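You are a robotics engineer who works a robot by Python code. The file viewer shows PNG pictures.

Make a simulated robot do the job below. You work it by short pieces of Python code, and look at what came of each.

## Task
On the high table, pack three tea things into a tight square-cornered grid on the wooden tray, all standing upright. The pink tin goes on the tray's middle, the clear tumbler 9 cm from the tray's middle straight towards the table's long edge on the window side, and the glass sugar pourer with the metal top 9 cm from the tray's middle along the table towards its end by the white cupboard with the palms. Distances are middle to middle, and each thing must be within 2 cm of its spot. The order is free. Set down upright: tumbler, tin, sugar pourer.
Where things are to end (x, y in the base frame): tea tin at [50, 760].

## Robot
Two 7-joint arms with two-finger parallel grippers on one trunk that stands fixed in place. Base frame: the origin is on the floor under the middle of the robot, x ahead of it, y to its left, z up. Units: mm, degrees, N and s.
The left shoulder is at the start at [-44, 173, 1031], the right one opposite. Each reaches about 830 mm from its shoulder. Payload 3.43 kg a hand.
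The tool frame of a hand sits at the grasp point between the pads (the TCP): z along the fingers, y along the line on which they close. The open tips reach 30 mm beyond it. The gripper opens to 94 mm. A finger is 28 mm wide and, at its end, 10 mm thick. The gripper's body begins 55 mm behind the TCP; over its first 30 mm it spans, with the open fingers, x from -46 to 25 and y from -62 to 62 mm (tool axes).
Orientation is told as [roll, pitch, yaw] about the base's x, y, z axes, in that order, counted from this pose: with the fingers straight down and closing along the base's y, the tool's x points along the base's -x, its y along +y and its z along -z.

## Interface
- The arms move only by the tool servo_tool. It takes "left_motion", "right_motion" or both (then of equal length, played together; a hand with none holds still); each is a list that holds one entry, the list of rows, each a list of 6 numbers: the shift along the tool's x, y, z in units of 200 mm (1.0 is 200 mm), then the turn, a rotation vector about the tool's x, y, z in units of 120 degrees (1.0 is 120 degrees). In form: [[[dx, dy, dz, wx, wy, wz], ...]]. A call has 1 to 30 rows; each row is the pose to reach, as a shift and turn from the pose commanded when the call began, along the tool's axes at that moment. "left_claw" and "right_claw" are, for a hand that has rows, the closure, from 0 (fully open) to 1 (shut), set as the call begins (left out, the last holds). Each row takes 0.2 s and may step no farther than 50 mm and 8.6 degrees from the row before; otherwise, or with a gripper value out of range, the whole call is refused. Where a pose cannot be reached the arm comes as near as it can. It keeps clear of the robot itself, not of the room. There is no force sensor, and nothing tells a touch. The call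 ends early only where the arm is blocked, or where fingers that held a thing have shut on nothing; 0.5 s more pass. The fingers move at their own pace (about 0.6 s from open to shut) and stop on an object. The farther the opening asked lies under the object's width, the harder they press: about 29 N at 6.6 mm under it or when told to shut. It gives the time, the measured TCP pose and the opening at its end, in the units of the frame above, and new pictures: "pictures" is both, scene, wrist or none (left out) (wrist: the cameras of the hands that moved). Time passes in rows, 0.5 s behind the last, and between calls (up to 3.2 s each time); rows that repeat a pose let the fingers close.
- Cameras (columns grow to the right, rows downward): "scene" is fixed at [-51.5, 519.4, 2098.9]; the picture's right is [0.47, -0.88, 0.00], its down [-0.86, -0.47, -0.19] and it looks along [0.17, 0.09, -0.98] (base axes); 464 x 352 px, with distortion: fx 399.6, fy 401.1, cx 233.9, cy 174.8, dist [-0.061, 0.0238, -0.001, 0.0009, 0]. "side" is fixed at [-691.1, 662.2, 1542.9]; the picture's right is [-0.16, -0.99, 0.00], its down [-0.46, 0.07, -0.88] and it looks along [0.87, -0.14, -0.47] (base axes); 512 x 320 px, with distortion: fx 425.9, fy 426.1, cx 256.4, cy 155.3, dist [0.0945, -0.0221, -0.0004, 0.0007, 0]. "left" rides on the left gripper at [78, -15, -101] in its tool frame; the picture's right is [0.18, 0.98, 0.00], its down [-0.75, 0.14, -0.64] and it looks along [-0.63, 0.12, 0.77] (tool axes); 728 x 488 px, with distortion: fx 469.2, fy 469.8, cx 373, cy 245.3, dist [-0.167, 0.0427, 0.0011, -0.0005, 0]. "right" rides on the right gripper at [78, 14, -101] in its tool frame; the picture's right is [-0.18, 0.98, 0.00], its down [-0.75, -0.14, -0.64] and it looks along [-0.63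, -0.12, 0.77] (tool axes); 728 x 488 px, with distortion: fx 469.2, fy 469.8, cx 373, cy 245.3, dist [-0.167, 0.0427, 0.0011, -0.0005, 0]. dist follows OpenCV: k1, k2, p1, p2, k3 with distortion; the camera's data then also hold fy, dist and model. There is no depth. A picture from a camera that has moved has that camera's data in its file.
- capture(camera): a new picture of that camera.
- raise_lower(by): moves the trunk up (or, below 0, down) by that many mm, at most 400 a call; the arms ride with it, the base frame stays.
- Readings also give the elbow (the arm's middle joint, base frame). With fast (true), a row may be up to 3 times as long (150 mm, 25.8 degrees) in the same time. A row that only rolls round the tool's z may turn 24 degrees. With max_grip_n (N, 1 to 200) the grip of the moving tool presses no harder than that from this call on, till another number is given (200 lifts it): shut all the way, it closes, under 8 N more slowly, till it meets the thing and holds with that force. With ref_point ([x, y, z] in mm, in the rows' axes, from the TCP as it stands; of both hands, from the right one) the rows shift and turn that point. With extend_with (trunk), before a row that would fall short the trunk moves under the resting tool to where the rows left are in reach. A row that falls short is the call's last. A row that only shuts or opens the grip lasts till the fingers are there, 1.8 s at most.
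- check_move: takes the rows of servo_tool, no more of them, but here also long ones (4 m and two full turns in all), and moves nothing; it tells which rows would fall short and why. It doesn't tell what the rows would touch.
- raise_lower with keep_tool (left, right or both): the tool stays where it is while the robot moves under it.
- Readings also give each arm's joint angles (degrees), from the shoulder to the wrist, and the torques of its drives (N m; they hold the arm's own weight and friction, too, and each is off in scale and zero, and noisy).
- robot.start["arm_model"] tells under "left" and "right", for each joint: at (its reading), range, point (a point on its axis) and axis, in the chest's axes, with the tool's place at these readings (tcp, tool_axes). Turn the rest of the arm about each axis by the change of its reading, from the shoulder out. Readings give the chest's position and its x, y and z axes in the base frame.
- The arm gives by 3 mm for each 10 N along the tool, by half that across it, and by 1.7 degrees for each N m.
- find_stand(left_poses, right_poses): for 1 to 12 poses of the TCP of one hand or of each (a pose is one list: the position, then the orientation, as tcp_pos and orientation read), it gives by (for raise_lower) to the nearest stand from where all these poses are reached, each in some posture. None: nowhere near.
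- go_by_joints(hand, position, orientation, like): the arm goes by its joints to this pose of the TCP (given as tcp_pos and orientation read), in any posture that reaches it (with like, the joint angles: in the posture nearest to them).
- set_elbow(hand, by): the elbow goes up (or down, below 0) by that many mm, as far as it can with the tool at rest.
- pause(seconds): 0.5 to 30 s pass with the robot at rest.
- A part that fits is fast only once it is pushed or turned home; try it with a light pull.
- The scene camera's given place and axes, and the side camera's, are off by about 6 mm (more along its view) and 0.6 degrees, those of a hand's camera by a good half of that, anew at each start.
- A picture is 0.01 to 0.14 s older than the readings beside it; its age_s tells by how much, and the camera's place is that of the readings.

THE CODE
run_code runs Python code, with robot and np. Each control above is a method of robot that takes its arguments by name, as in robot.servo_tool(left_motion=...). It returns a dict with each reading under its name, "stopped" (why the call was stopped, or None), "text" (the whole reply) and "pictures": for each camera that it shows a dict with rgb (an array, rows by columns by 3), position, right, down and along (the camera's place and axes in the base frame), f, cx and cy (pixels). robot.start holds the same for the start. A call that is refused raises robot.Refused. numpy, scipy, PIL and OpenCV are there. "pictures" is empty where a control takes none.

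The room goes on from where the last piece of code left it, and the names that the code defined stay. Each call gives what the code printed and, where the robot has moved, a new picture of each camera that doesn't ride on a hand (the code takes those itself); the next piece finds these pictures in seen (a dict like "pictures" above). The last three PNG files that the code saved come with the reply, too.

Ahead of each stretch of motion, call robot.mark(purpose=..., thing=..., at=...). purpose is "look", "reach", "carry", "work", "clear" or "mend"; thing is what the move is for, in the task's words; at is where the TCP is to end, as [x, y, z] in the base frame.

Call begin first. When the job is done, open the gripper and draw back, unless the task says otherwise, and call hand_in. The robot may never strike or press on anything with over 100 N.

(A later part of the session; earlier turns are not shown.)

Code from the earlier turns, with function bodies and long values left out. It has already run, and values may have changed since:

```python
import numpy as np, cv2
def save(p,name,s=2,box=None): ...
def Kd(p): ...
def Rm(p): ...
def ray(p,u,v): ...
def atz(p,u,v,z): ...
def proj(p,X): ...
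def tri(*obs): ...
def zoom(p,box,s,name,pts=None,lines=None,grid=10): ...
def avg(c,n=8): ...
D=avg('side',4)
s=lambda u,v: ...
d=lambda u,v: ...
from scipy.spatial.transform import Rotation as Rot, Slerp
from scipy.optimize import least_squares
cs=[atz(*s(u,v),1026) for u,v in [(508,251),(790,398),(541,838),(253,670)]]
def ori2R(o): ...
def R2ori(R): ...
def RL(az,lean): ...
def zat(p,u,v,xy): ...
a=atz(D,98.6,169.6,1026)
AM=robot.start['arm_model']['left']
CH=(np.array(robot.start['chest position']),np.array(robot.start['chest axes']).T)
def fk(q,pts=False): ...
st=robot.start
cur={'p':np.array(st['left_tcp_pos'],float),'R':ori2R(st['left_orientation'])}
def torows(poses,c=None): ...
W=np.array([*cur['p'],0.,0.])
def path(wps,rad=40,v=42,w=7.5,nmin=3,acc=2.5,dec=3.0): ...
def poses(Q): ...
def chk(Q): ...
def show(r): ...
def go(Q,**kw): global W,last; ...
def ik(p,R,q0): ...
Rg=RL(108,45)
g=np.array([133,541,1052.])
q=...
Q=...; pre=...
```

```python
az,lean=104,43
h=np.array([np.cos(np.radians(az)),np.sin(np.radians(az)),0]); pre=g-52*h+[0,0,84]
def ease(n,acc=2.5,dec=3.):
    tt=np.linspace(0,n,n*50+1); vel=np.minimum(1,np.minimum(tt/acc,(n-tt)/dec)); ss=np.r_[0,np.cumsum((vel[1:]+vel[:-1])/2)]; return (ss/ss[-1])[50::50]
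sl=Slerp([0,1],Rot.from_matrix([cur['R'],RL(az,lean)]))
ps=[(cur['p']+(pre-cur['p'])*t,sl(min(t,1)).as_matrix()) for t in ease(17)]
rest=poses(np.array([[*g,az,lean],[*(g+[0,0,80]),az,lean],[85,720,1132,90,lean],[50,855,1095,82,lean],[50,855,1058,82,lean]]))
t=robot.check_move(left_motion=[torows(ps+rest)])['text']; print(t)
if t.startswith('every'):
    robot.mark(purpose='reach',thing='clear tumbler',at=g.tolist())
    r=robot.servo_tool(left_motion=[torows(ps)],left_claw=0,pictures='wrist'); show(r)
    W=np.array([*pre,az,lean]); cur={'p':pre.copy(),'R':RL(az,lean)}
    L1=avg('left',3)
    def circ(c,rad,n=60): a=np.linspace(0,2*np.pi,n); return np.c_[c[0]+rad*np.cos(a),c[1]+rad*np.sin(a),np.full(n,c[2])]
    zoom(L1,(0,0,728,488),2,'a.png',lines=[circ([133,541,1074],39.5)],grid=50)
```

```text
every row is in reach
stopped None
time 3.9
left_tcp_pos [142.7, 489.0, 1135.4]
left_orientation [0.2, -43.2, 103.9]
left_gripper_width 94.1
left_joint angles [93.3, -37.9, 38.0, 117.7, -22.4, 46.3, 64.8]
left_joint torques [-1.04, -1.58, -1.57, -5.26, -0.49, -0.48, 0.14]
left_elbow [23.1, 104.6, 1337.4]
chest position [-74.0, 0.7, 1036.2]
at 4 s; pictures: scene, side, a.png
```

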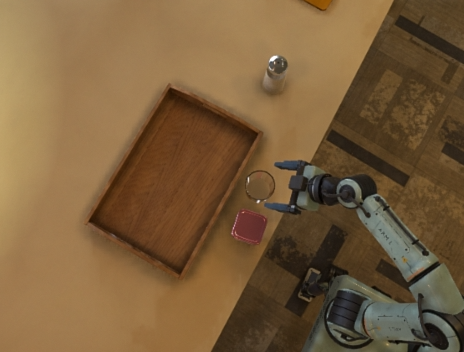

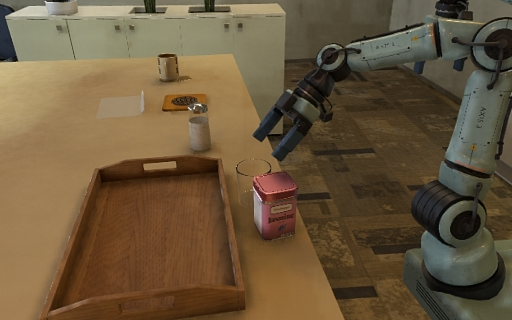

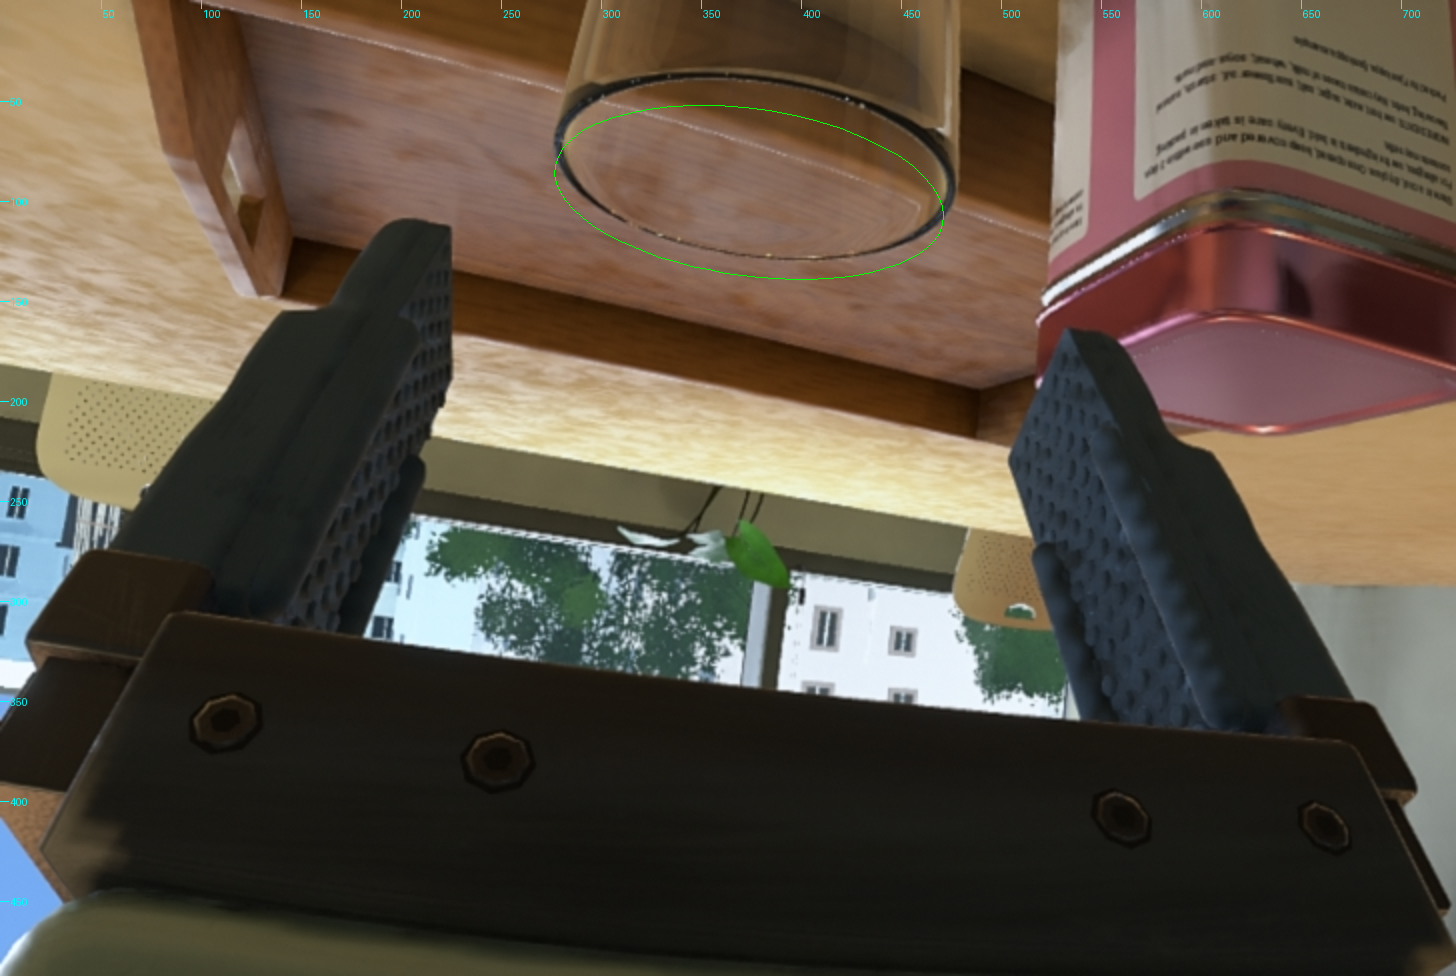

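```python
r=robot.capture(camera='left'); print(r['text']); print(W)
print(L1['position'],L1['along'])
def fitcirc(p,uv,x0,rad=None,z=None):
    def f(x):
        zz=x[2] if z is None else z; rr=x[3] if rad is None else rad
        C=proj(p,circ([x[0],x[1],zz],rr,720)); out=[]
        for q in uv:
            i=np.argmin(np.linalg.norm(C[:-1]-q,axis=1)); t=C[i+1]-C[i]; t/=np.linalg.norm(t); e=np.array(q)-C[i]; out.append(t[0]*e[1]-t[1]*e[0])
        return np.r_[out,1e-4*(x-x0)]
    r=least_squares(f,np.array(x0,float),diff_step=1e-4); return r.x.round(1),np.abs(r.fun).max().round(1)
uv=np.array([(554,142),(575,102),(630,78),(710,71),(800,82),(880,107),(940,145),(957,185),(930,228),(860,254),(780,261),(690,249),(620,222),(575,187)])/2-.5
for rad in (38.5,39.5,40.5): print(rad,fitcirc(L1,uv,[133,541,1074,39.5],rad=rad))
S1=avg('scene',3);D1=avg('side',3)
def tool(r): return np.array(r['left_tcp_pos']),ori2R(r['left_orientation'])
tp,tR=tool(r)
def fingers(tp,tR,w=94): return [np.array([[-14,sg*w/2,-40],[-14,sg*w/2,30],[14,sg*w/2,30],[14,sg*w/2,-40]])@tR.T+tp for sg in (-1,1)]
def sq(c,half,yaw,z): 
    R=Rot.from_euler('z',yaw,degrees=True).as_matrix(); out=[]; rc=12
    for k,(sx,sy) in enumerate([(1,1),(-1,1),(-1,-1),(1,-1)]):
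        for a in np.linspace(k*90,k*90+90,8): out.append([sx*(half-rc)+rc*np.cos(np.radians(a)),sy*(half-rc)+rc*np.sin(np.radians(a)),0])
    out.append(out[0]); return np.array(out)@R.T+[c[0],c[1],z]
def poly(c): return np.vstack([np.linspace(c[i],c[(i+1)%len(c)],20) for i in range(len(c))])
zoom(L1,(0,0,728,488),2,'a.png',lines=fingers(tp,tR)+[sq([26,514],38,9.5,1096),poly(cs)],grid=50)
zoom(S1,(225,145,335,250),9,'b.png',lines=fingers(tp,tR))
zoom(D1,(225,70,345,200),8,'c.png',lines=fingers(tp,tR))
```

```text
taken
[ 145.57993857  490.54462223 1136.          104.           43.        ]
[ 190.7  370.8 1154.9] [-0.3544  0.9263 -0.1276]
38.5 (array([ 136.5,  529.6, 1074.1,   39.5]), np.float64(1.7))
39.5 (array([ 135.1,  533.7, 1072. ,   39.5]), np.float64(1.7))
40.5 (array([ 133.7,  537.8, 1069.9,   39.5]), np.float64(1.7))
Traceback (most recent call last):
  File "code10", line 16, in <module>
    tp,tR=tool(r)
          ~~~~^^^
  File "code10", line 15, in tool
    def tool(r): return np.array(r['left_tcp_pos']),ori2R(r['left_orientation'])
                                 ~^^^^^^^^^^^^^^^^
KeyError: 'left_tcp_pos'
at 4 s; pictures: none, as the robot has not moved
```

```python
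tp,tR=np.array([142.7,489.0,1135.4]),ori2R([0.2,-43.2,103.9])
print(tp+tR@[78,-15,-101], L1['position'])
def fingers(tp,tR,w=94): return [np.array([[-14,sg*w/2,-40],[-14,sg*w/2,30],[14,sg*w/2,30],[14,sg*w/2,-40]])@tR.T+tp for sg in (-1,1)]
def sq(c,half,yaw,z): 
    R=Rot.from_euler('z',yaw,degrees=True).as_matrix(); out=[]; rc=12
    for k,(sx,sy) in enumerate([(1,1),(-1,1),(-1,-1),(1,-1)]):
        for a in np.linspace(k*90,k*90+90,8): out.append([sx*(half-rc)+rc*np.cos(np.radians(a)),sy*(half-rc)+rc*np.sin(np.radians(a)),0])
    out.append(out[0]); return np.array(out)@R.T+[c[0],c[1],z]
def poly(c): return np.vstack([np.linspace(c[i],c[(i+1)%len(c)],20) for i in range(len(c))])
zoom(L1,(0,0,728,488),2,'a.png',lines=fingers(tp,tR)+[sq([26,514],38,9.5,1096),poly(cs)],grid=50)
zoom(S1,(225,145,335,250),9,'b.png',lines=fingers(tp,tR))
zoom(D1,(225,70,345,200),8,'c.png',lines=fingers(tp,tR))
```

```text
[ 187.86262625  370.41417234 1155.59253992] [ 190.7  370.8 1154.9]
at 4 s; pictures: a.png, b.png, c.png
```

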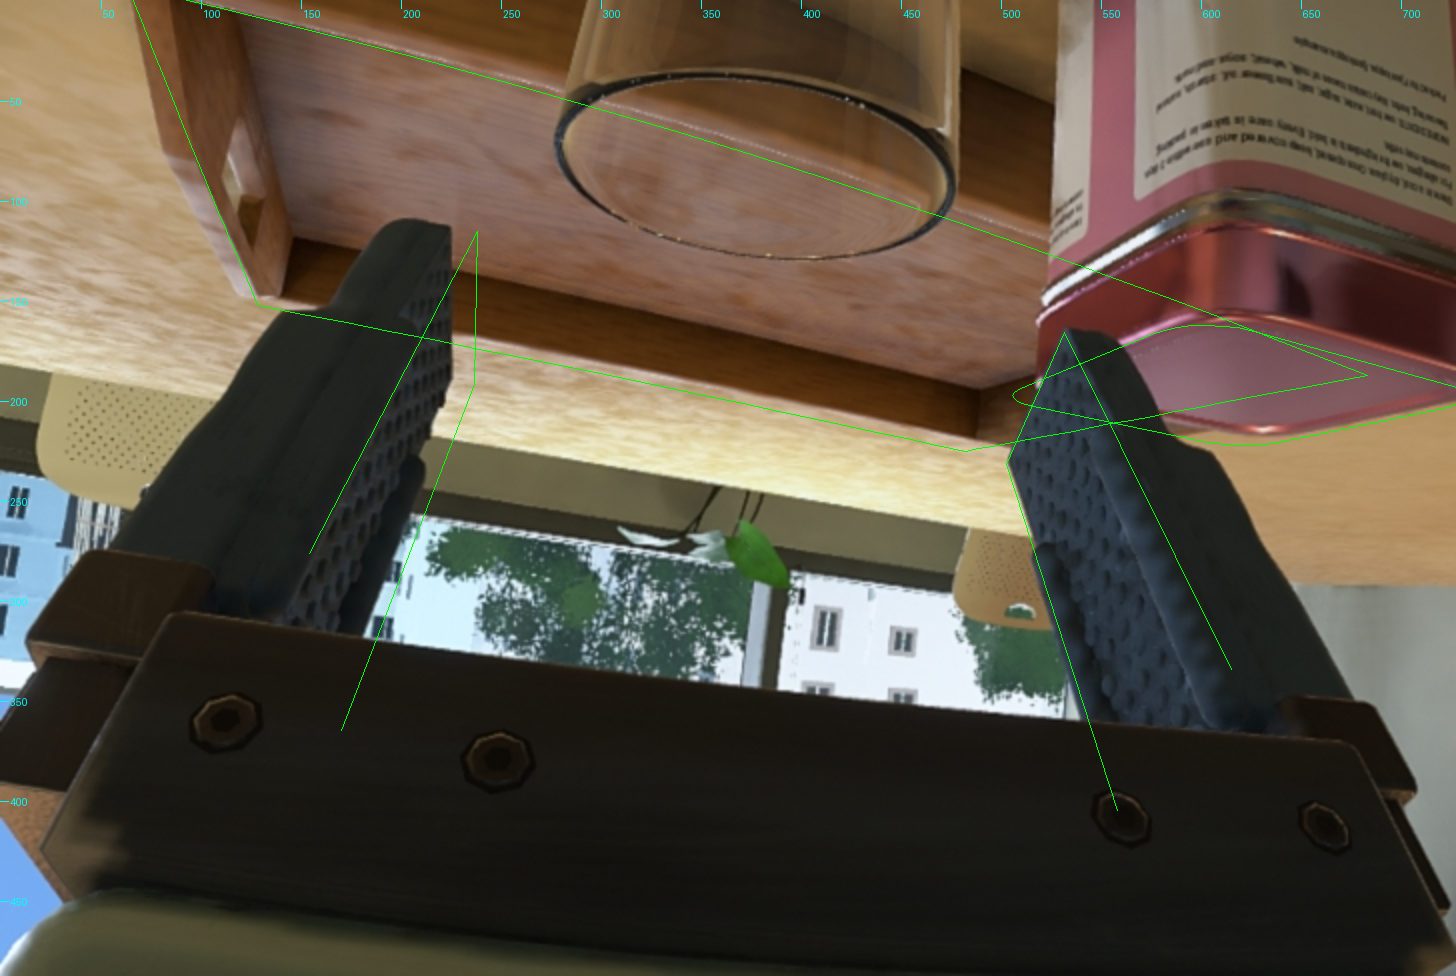

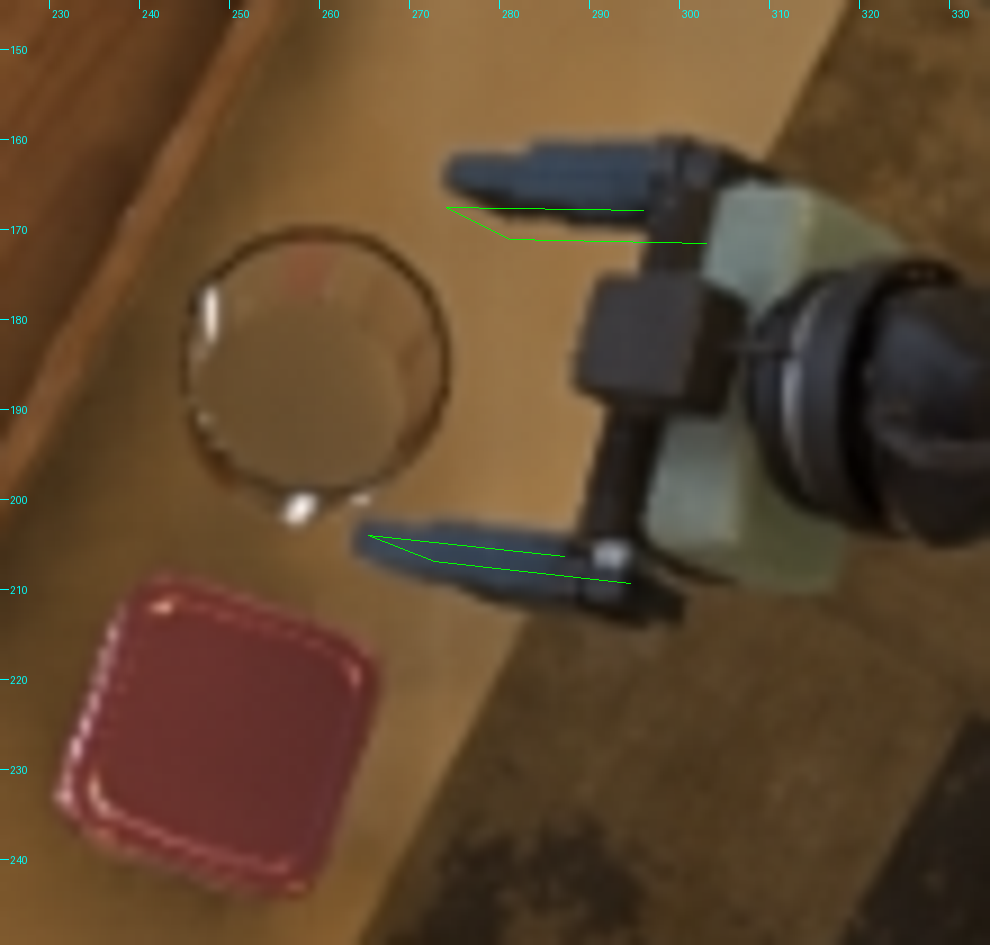

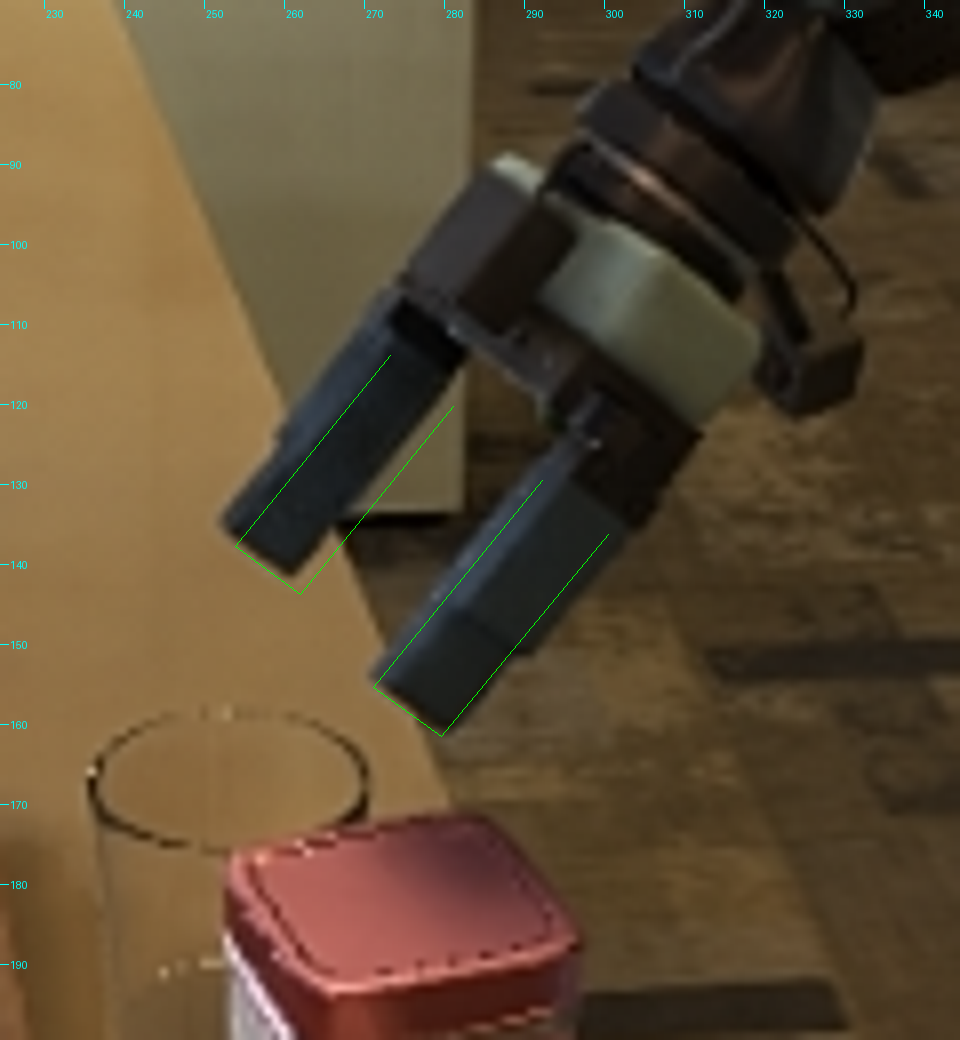

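```python
g=np.array([133.5,537.5,1046.])
Q=path([[*g,104,43]],v=28)
print(len(Q),chk(Q))
robot.mark(purpose='reach',thing='clear tumbler',at=g.tolist())
r=go(Q)
if not r['stopped'] and np.linalg.norm(np.array(r['left_tcp_pos'])-g)<5:
    L2=robot.capture(camera='left')['pictures']['left']
    r=go(np.array([W]),left_claw=1,max_grip_n=20)
    L3=avg('left',2);D3=avg('side',3)
    zoom(L2,(0,0,728,488),1,'a.png',lines=[circ([133.5,537.5,1070],40.3)],grid=50)
    zoom(L3,(0,0,728,488),2,'b.png',lines=[circ([133.5,537.5,1070],40.3),circ([133.5,537.5,980],36)],grid=50)
    zoom(D3,(205,110,345,250),7,'c.png')
```

```text
7 every row is in reach
aim [ 133.5  537.5 1046.   104.    43. ]
stopped None
time 5.8
left_tcp_pos [130.4, 537.7, 1045.7]
left_orientation [0.3, -43.2, 103.8]
left_gripper_width 94.1
left_joint angles [109.9, -30.2, 49.7, 124.9, -30.6, 28.0, 75.1]
left_joint torques [-1.12, -1.37, -2.02, -5.03, -0.35, -0.34, 0.07]
left_elbow [65.5, 156.1, 1337.1]
chest position [-74.1, 0.8, 1036.2]
aim [ 133.5  537.5 1046.   104.    43. ]
stopped None
time 7.0
left_tcp_pos [130.8, 538.0, 1045.8]
left_orientation [0.6, -43.3, 103.6]
left_gripper_width 82.2
left_joint angles [110.1, -30.2, 49.9, 124.8, -30.7, 28.1, 75.0]
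left_joint torques [-1.33, -1.27, -1.99, -5.02, -0.26, -0.11, 0.13]
left_elbow [66.4, 156.0, 1334.2]
chest position [-74.0, 0.8, 1036.2]
at 7 s; pictures: scene, side, a.png, b.png, c.png
```

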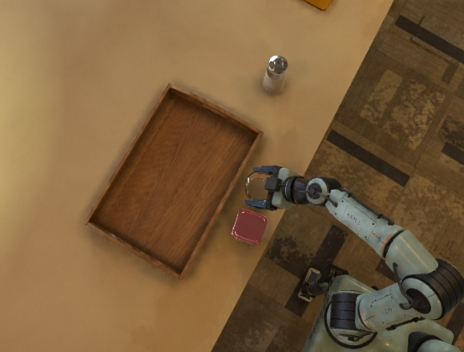

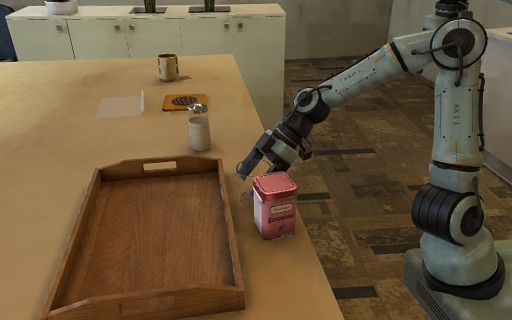

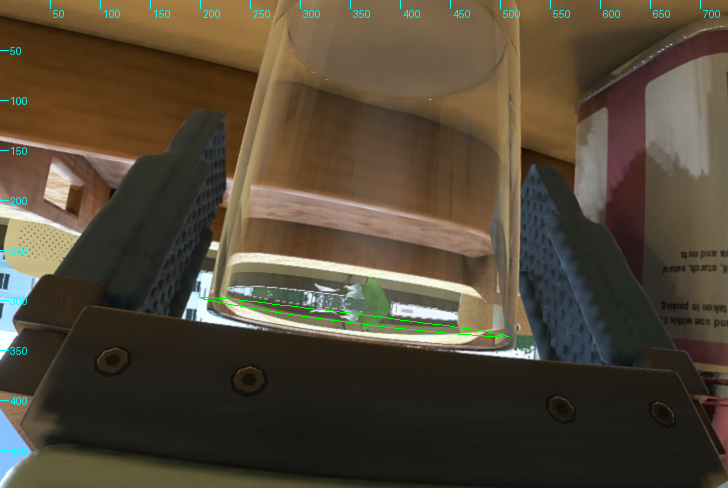

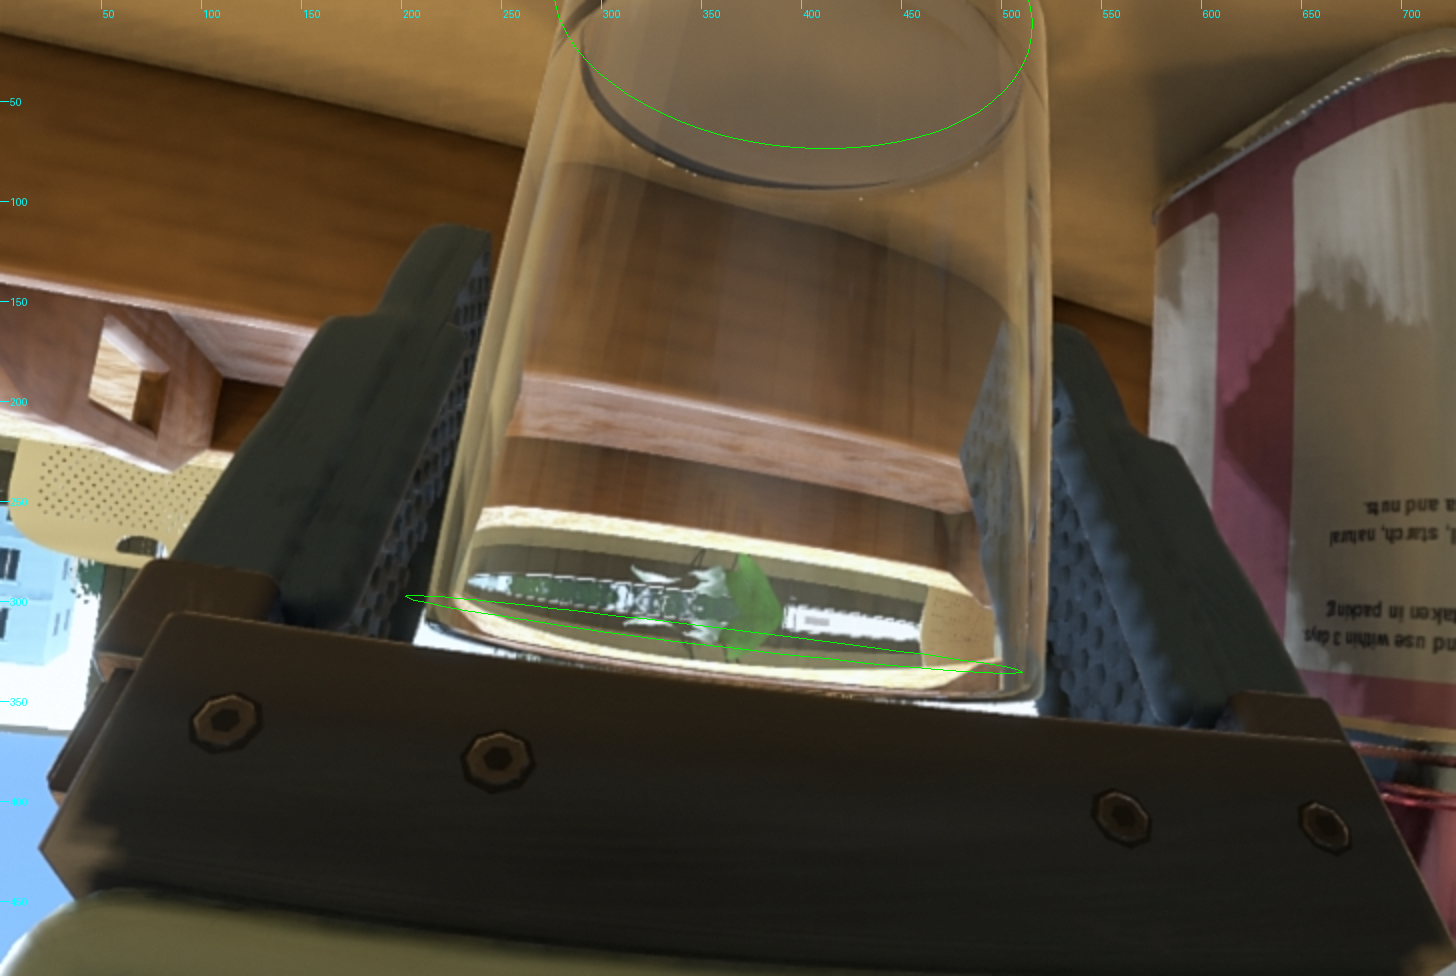

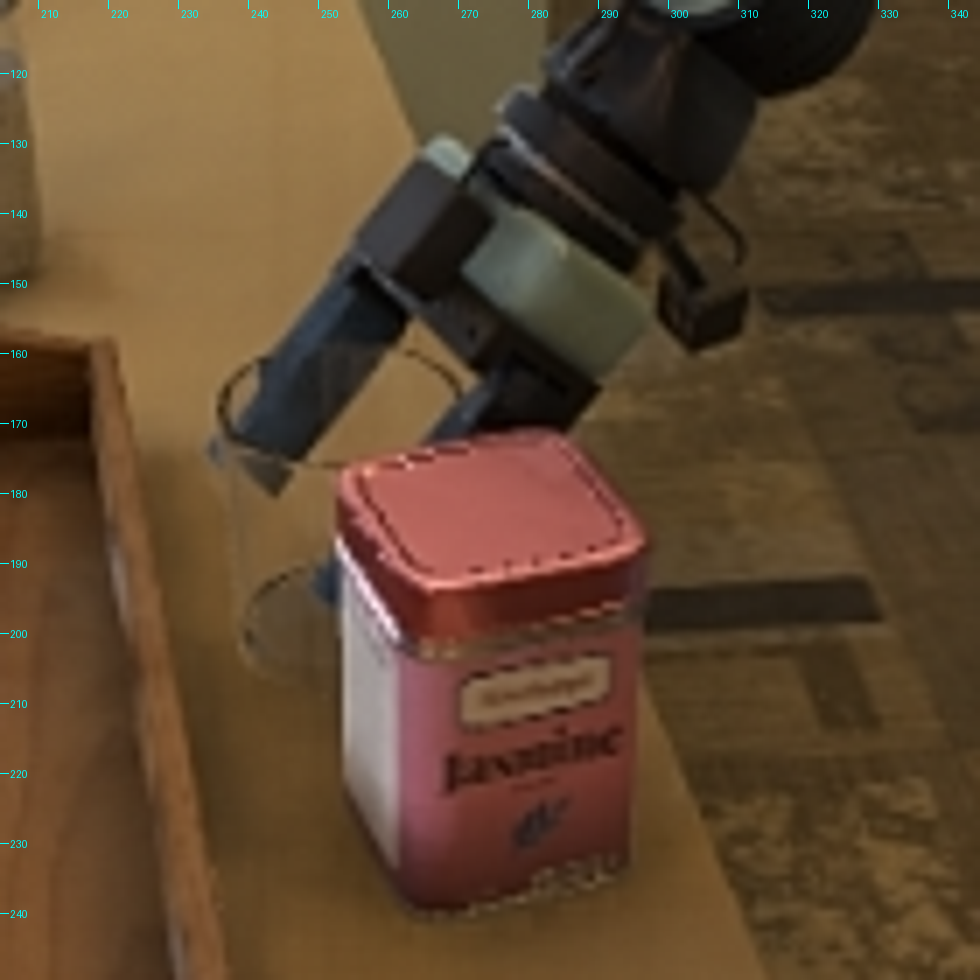

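```python
tp,tR=tool(last); print('cam in tool',tR.T@(L3['position']-tp))
tgt=np.array([51.5,850.5,1052.])
Q=path([[136,541,1128,104,43],[125,640,1130,98,43],[*(tgt+[0,0,50]),84,43],[*(tgt+[0,0,14]),84,43]],rad=[28,50,40],v=36)
t=chk(np.vstack([Q,[[*(tgt-[0,0,4]),84,43]]])); print(len(Q),t); print(Q.round(0))
if t.startswith('every'):
    robot.mark(purpose='carry',thing='clear tumbler',at=tgt.tolist())
    r=go(Q)
    L4=avg('left',2);D4=avg('side',3);S4=avg('scene',3)
    tp,tR=tool(last); print('cam in tool',tR.T@(L4['position']-tp))
    zoom(S4,(110,120,240,240),8,'a.png',lines=[circ([50,850,1074+20],41)],pts=[[50,760,986]])
    zoom(L4,(0,0,728,488),2,'b.png',grid=50)
    zoom(D4,(60,120,220,270),7,'c.png',lines=[circ([50,850,1074+20],41),circ([50,850,1000],37)])
```

```text
cam in tool [  78.40096338  -15.37056548 -102.49085158]
15 every row is in reach
[[ 134.  538. 1053.  104.   43.]
 [ 134.  539. 1073.  104.   43.]
 [ 135.  540. 1106.  104.   43.]
 [ 134.  563. 1128.  103.   43.]
 [ 130.  597. 1129.  101.   43.]
 [ 124.  631. 1129.   98.   43.]
 [ 116.  664. 1126.   96.   43.]
 [ 105.  697. 1122.   94.   43.]
 [  94.  729. 1118.   92.   43.]
 [  83.  761. 1114.   90.   43.]
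 [  71.  794. 1110.   88.   43.]
 [  60.  826. 1104.   86.   43.]
 [  53.  847. 1088.   84.   43.]
 [  52.  850. 1072.   84.   43.]
 [  52.  850. 1066.   84.   43.]]
aim [  51.5  850.5 1066.    84.    43. ]
stopped None
time 10.8
left_tcp_pos [49.6, 851.1, 1067.0]
left_orientation [0.0, -43.3, 84.2]
left_gripper_width 82.2
left_joint angles [100.8, 23.9, 30.3, 59.2, -20.3, 36.0, 13.8]
left_joint torques [0.8, -14.8, 0.7, -6.98, -0.18, -1.14, 0.1]
left_elbow [-33.4, 421.3, 1241.6]
chest position [-74.3, -1.0, 1035.3]
cam in tool [  78.51138004  -14.07853474 -101.4664874 ]
at 11 s; pictures: scene, side, a.png, b.png, c.png
```

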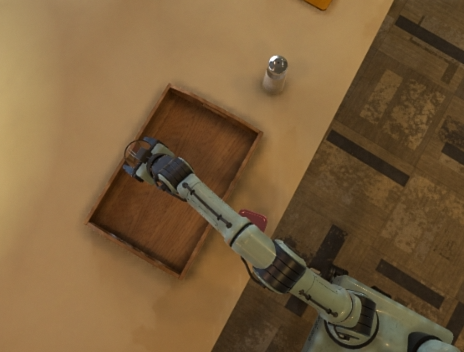

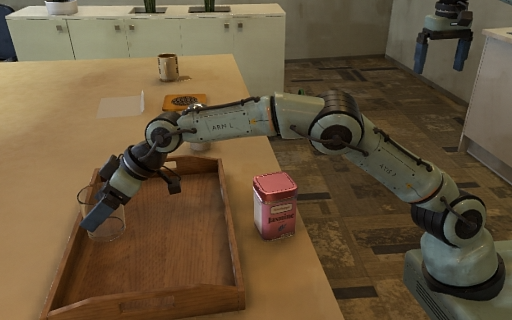

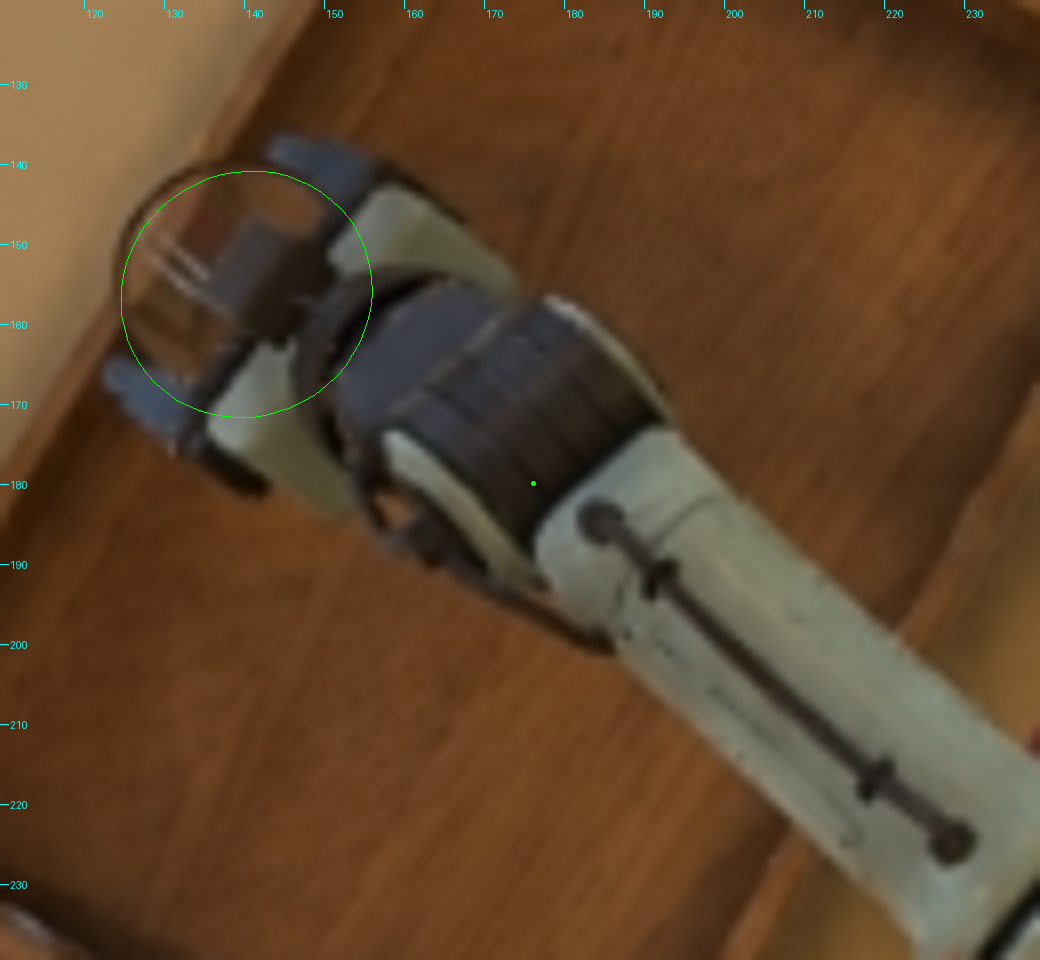

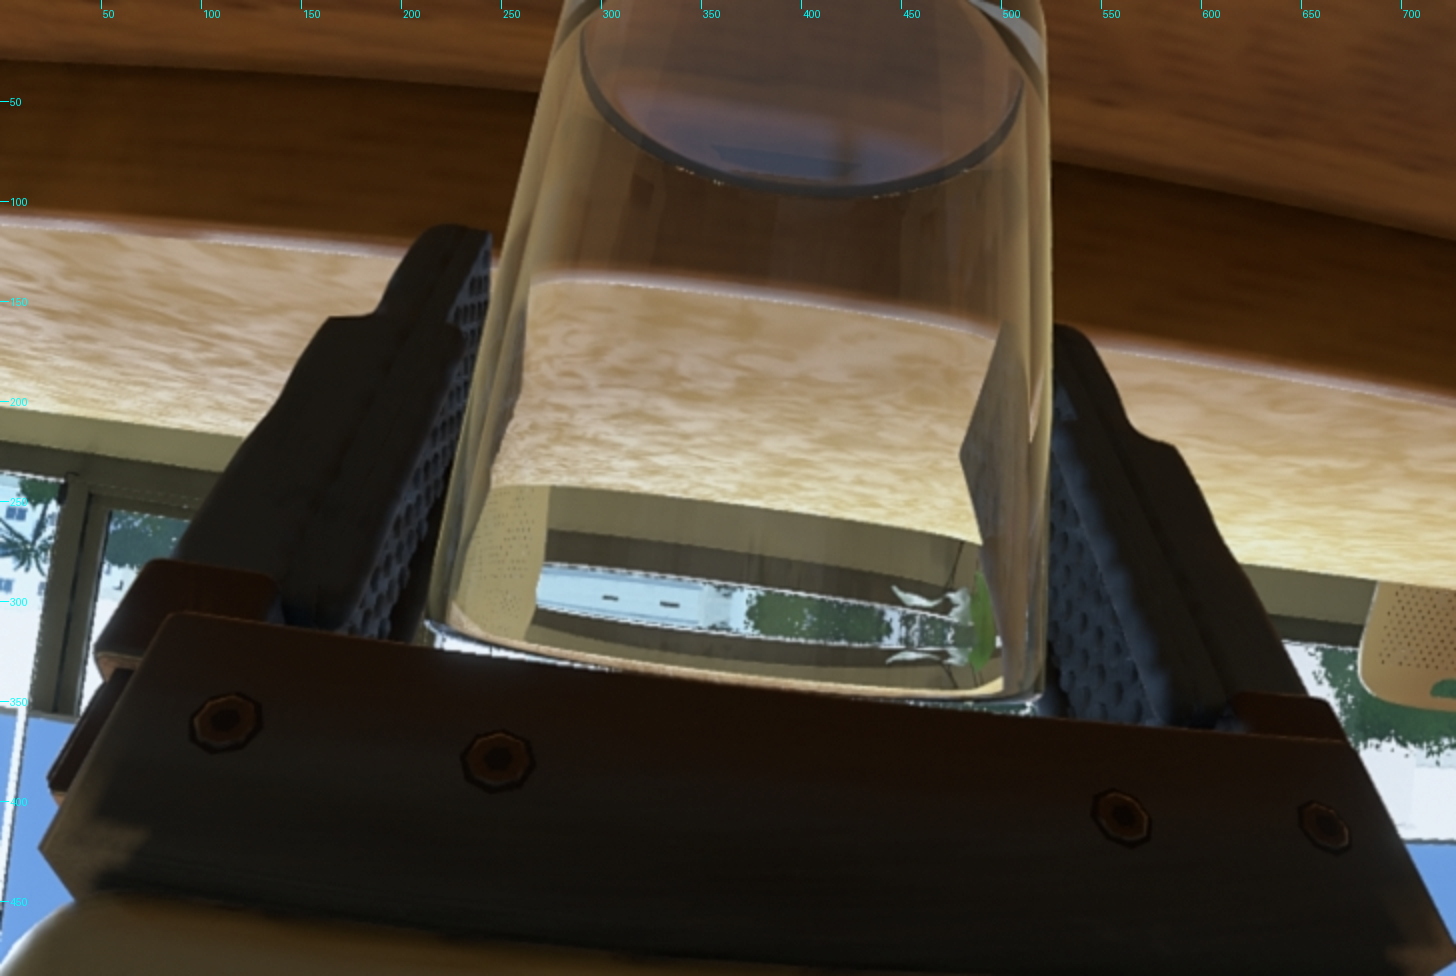

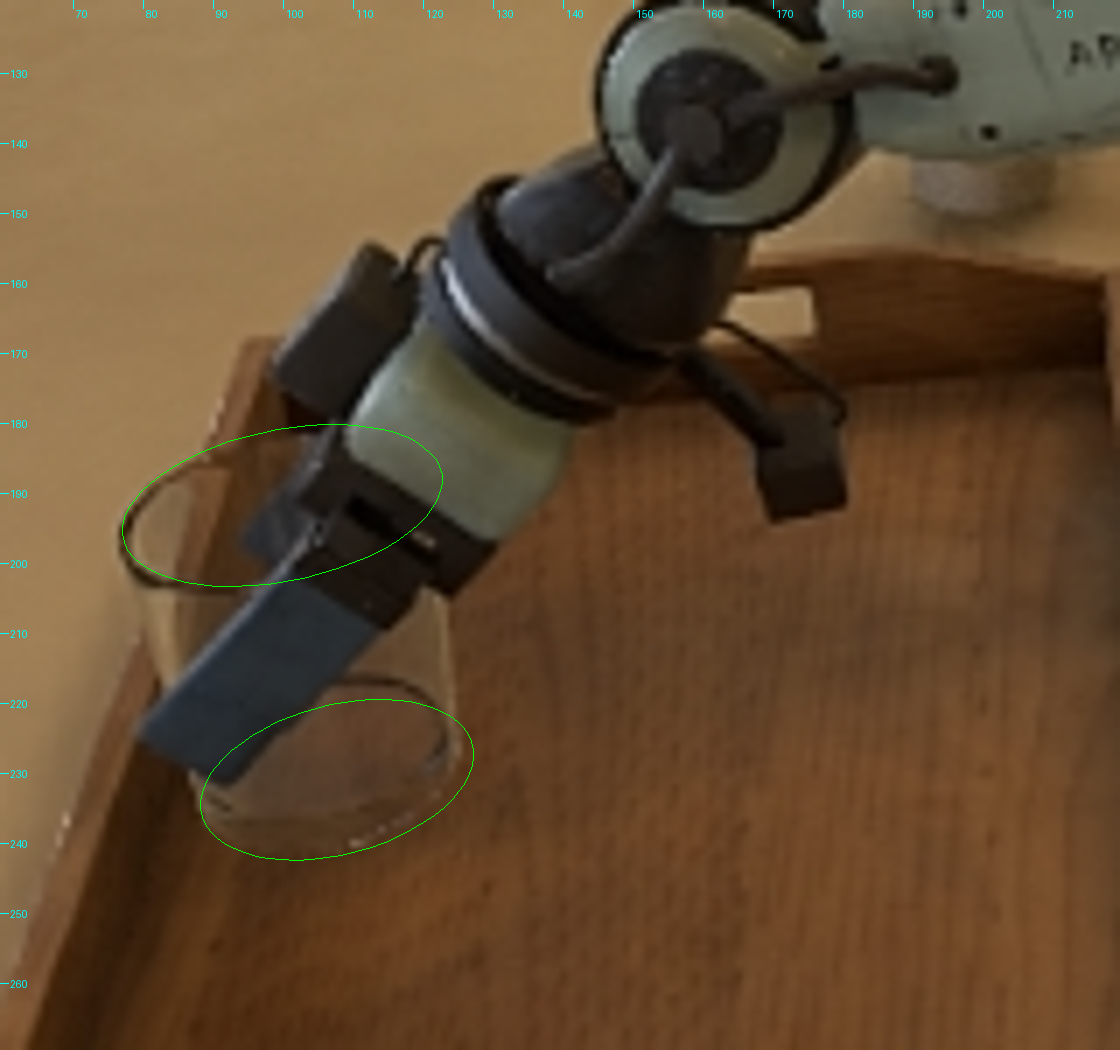

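```python
def aty(p,u,v,y):
    o,r=ray(p,u/2-.5,v/2-.5); return (o+r*(y-o[1])/r[1]).round(1)
for y in (897,900,903):
    print(y,'floor L4',[aty(L4,u,v,y)[[0,2]] for u,v in [(10,61),(530,92),(1060,161),(1450,238)]],'L1',[aty(L1,u,v,y)[[0,2]] for u,v in [(296,238),(980,388)]])
    print(y,'top L4',[aty(L4,u,v,y)[[0,2]] for u,v in [(10,213),(370,245),(1120,340),(1450,394)]],'L1',[aty(L1,u,v,y)[[0,2]] for u,v in [(282,296),(976,437)]])
for y in (603,606,609):
    print(y,'bottom L3',[aty(L3,u,v,y)[[0,2]] for u,v in [(5,35),(520,150),(1060,296),(1148,324)]],'L1',aty(L1,1000,83,y))
    print(y,'top L3',[aty(L3,u,v,y)[[0,2]] for u,v in [(5,270),(320,320)]],'L1',aty(L1,1000,203,y))
```

```text
897 floor L4 [array([222.5, 990.1]), array([101.9, 989.1]), array([ -7.7, 988.2]), array([-101.2,  987.5])] L1 [array([266.9, 988.3]), array([-171.6,  983.6])]
897 top L4 [array([ 211. , 1025.6]), array([ 127.9, 1025.7]), array([ -22.3, 1024.9]), array([-100.1, 1023.9])] L1 [array([ 267.4, 1021.6]), array([-171.7, 1018.2])]
900 floor L4 [array([225.4, 988.4]), array([102.7, 987.4]), array([ -8.8, 986.5]), array([-103.8,  985.8])] L1 [array([267.3, 987.4]), array([-173.7,  982.7])]
900 top L4 [array([ 213.8, 1024.6]), array([ 129.2, 1024.6]), array([ -23.6, 1023.8]), array([-102.7, 1022.8])] L1 [array([ 267.8, 1020.8]), array([-173.8, 1017.4])]
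903 floor L4 [array([228.4, 986.7]), array([103.6, 985.7]), array([ -9.8, 984.8]), array([-106.4,  984.1])] L1 [array([267.8, 986.4]), array([-175.8,  981.7])]
903 top L4 [array([ 216.6, 1023.5]), array([ 130.5, 1023.5]), array([ -24.8, 1022.7]), array([-105.3, 1021.7])] L1 [array([ 268.3, 1020.1]), array([-175.9, 1016.6])]
603 bottom L3 [array([264.6, 980. ]), array([165.1, 979.6]), array([ 27.4, 977.6]), array([ -3.6, 977.4])] L1 [ 31.2 603.  974.8]
603 top L3 [array([ 253.2, 1024.4]), array([ 196.3, 1022.9])] L1 [  28.4  603.  1017.6]
606 bottom L3 [array([266. , 978.6]), array([164.9, 978.2]), array([ 25. , 976.2]), array([ -6.5, 976. ])] L1 [ 29.1 606.  972.5]
606 top L3 [array([ 254.5, 1023.7]), array([ 196.6, 1022.2])] L1 [  26.3  606.  1015.8]
609 bottom L3 [array([267.4, 977.2]), array([164.7, 976.8]), array([ 22.6, 974.7]), array([ -9.4, 974.5])] L1 [ 27.1 609.  970.2]
609 top L3 [array([ 255.7, 1023. ]), array([ 196.9, 1021.5])] L1 [  24.2  609.  1014. ]
at 11 s; pictures: none, as the robot has not moved
```

```python
r=go(path([[51.5,850.5,1050.5,84,43]],nmin=4,v=10))
L5=avg('left',2)
both=np.vstack([L4['rgb'][:360],L5['rgb'][:360]]); save(both,'a.png',1.5)
```

```text
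aim [  51.5  850.5 1050.5   84.    43. ]
stopped None
time 12.0
left_tcp_pos [48.4, 850.3, 1056.3]
left_orientation [0.4, -43.6, 83.8]
left_gripper_width 82.2
left_joint angles [100.4, 24.0, 29.3, 61.3, -20.9, 33.5, 14.6]
left_joint torques [0.29, -11.38, 0.57, -3.86, 0.17, 0.22, 0.18]
left_elbow [-30.0, 420.1, 1243.7]
chest position [-74.3, -1.4, 1035.4]
!! time: 12.0
left_tcp_pos: [48.4, 850.3, 1056.3]
left_orientation: [0.4, -43.6, 83.8]
left_gripper_width: 82.2
left_joint angles: [100.4, 24.0, 29.3, 61.3, -20.9, 33.5, 14.6]
left_joint torques: [0.29, -11.38, 0.57, -3.86, 0.17, 0.22, 0.18]
left_elbow: [-30.0, 420.1, 1243.7]
right_tcp_pos: [295.0, 41.9, 1243.5]
right_orientation: [0.0, -0.2, -0.1]
right_gripper_width: 94.0
right_joint angles: [-66.2, 26.6, -26.4, 57.0, -8.3, 106.8, 38.4]
right_joint torques: [-4.14, -8.54, -0.14, -5.44, 0.03, -0.12, 0.08]
right_elbow: [75.4, -123.9, 1329.0]
left joints allow a turn about the tool's z of: [210.0, -190.0]
trunk travel left (down, up): [-305.0, 30.0]
chest position: [-74.3, -1.4, 1035.4]
chest axes: [[0.9932, 0.0, -0.1167], [0.0, 1.0, 0.0002], [0.1167, -0.0002, 0.9932]]
at 12 s; pictures: scene, side, a.png
```

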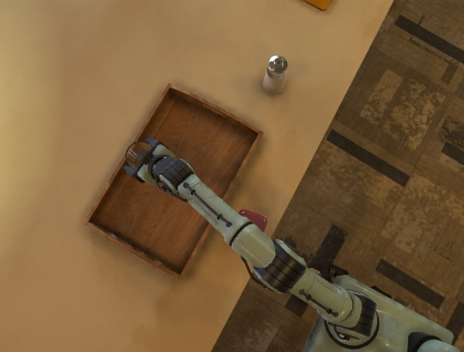

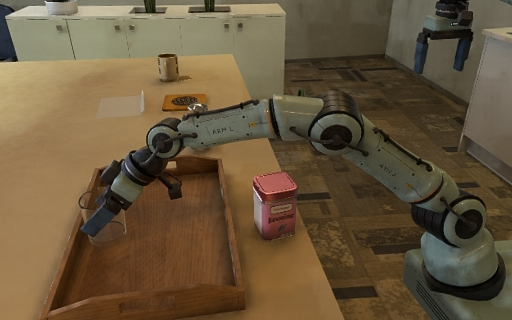

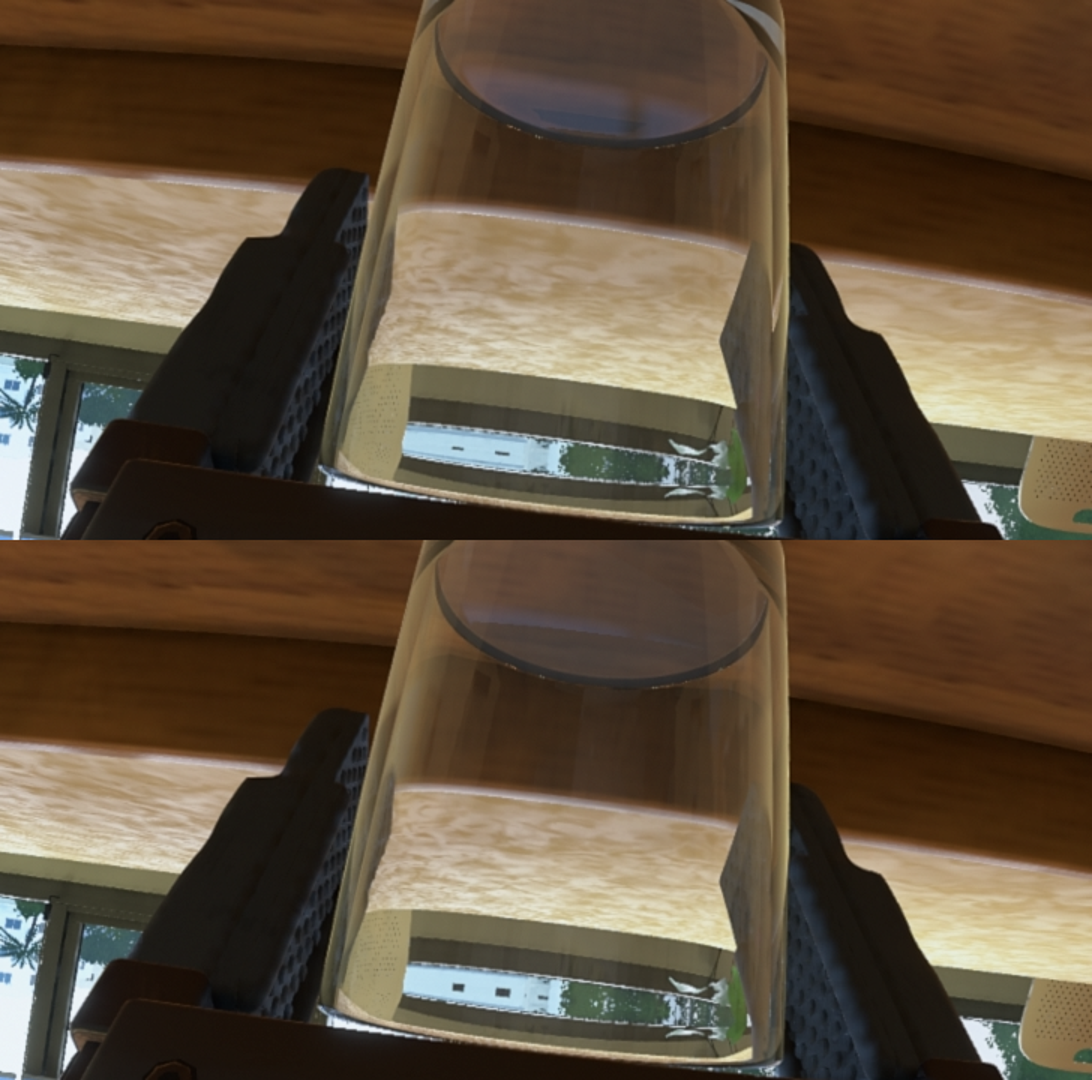

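```python
gt=np.array([25.,512,1062])
Q=path([[46,797,1140,84,43],[36,620,1178,94,28],[29.5,490,1155,99.5,23]],rad=[45,70])
rest=np.array([[*gt,99.5,23],[25,515,1135,99.5,23],[50,745,1130,90,23],[50,760,1105,90,23],[50,760,1066,90,23]])
t=chk(np.vstack([Q,rest])); print(len(Q),t); print(Q.round(0))
if t.startswith('every'):
    robot.mark(purpose='clear',thing='clear tumbler',at=W[:3].tolist())
    r=go(np.array([W]),left_claw=0)
    if r['left_gripper_width']>92:
        robot.mark(purpose='reach',thing='pink tin',at=gt.tolist())
        r=go(Q)
        L6=avg('left',2);D6=avg('side',3);S6=avg('scene',3)
        tp,tR=tool(last); print('cam in tool',tR.T@(L6['position']-tp))
        zoom(S6,(110,120,320,260),6,'a.png',lines=[circ([50,850,1082],41)],pts=[[50,760,986]])
        zoom(L6,(0,0,728,488),2,'b.png',grid=50,lines=fingers(tp,tR)+[sq([24,512],38,9.5,1095)])
```

```text
13 every row is in reach
[[  51.  846. 1057.   84.   43.]
 [  50.  834. 1078.   84.   43.]
 [  48.  814. 1110.   84.   43.]
 [  45.  785. 1137.   85.   42.]
 [  43.  747. 1151.   87.   39.]
 [  41.  708. 1159.   89.   35.]
 [  39.  669. 1167.   91.   32.]
 [  37.  629. 1171.   93.   29.]
 [  34.  589. 1170.   95.   27.]
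 [  32.  549. 1165.   97.   25.]
 [  31.  516. 1160.   98.   24.]
 [  30.  497. 1156.   99.   23.]
 [  30.  490. 1155.  100.   23.]]
aim [  51.5  850.5 1050.5   84.    43. ]
stopped None
time 12.5
left_tcp_pos [49.8, 850.0, 1050.9]
left_orientation [0.1, -43.1, 84.1]
left_gripper_width 94.0
left_joint angles [100.3, 24.2, 29.3, 61.6, -20.8, 33.3, 14.7]
left_joint torques [1.45, -13.59, 0.98, -5.58, 0.01, -0.94, 0.05]
left_elbow [-32.0, 422.9, 1239.3]
chest position [-74.4, -1.1, 1035.2]
aim [  29.5  490.  1155.    99.5   23. ]
stopped None
time 15.6
left_tcp_pos [28.5, 491.3, 1154.7]
left_orientation [0.1, -23.0, 99.6]
left_gripper_width 94.0
left_joint angles [106.0, -38.7, 14.1, 112.9, 13.7, 62.1, 7.3]
left_joint torques [-0.58, -1.92, -1.66, -5.33, -0.09, -0.41, 0.14]
left_elbow [48.4, 110.2, 1335.2]
chest position [-74.3, -1.3, 1035.3]
cam in tool [  80.05946941  -14.8400291  -101.36362707]
at 16 s; pictures: scene, side, a.png, b.png
```

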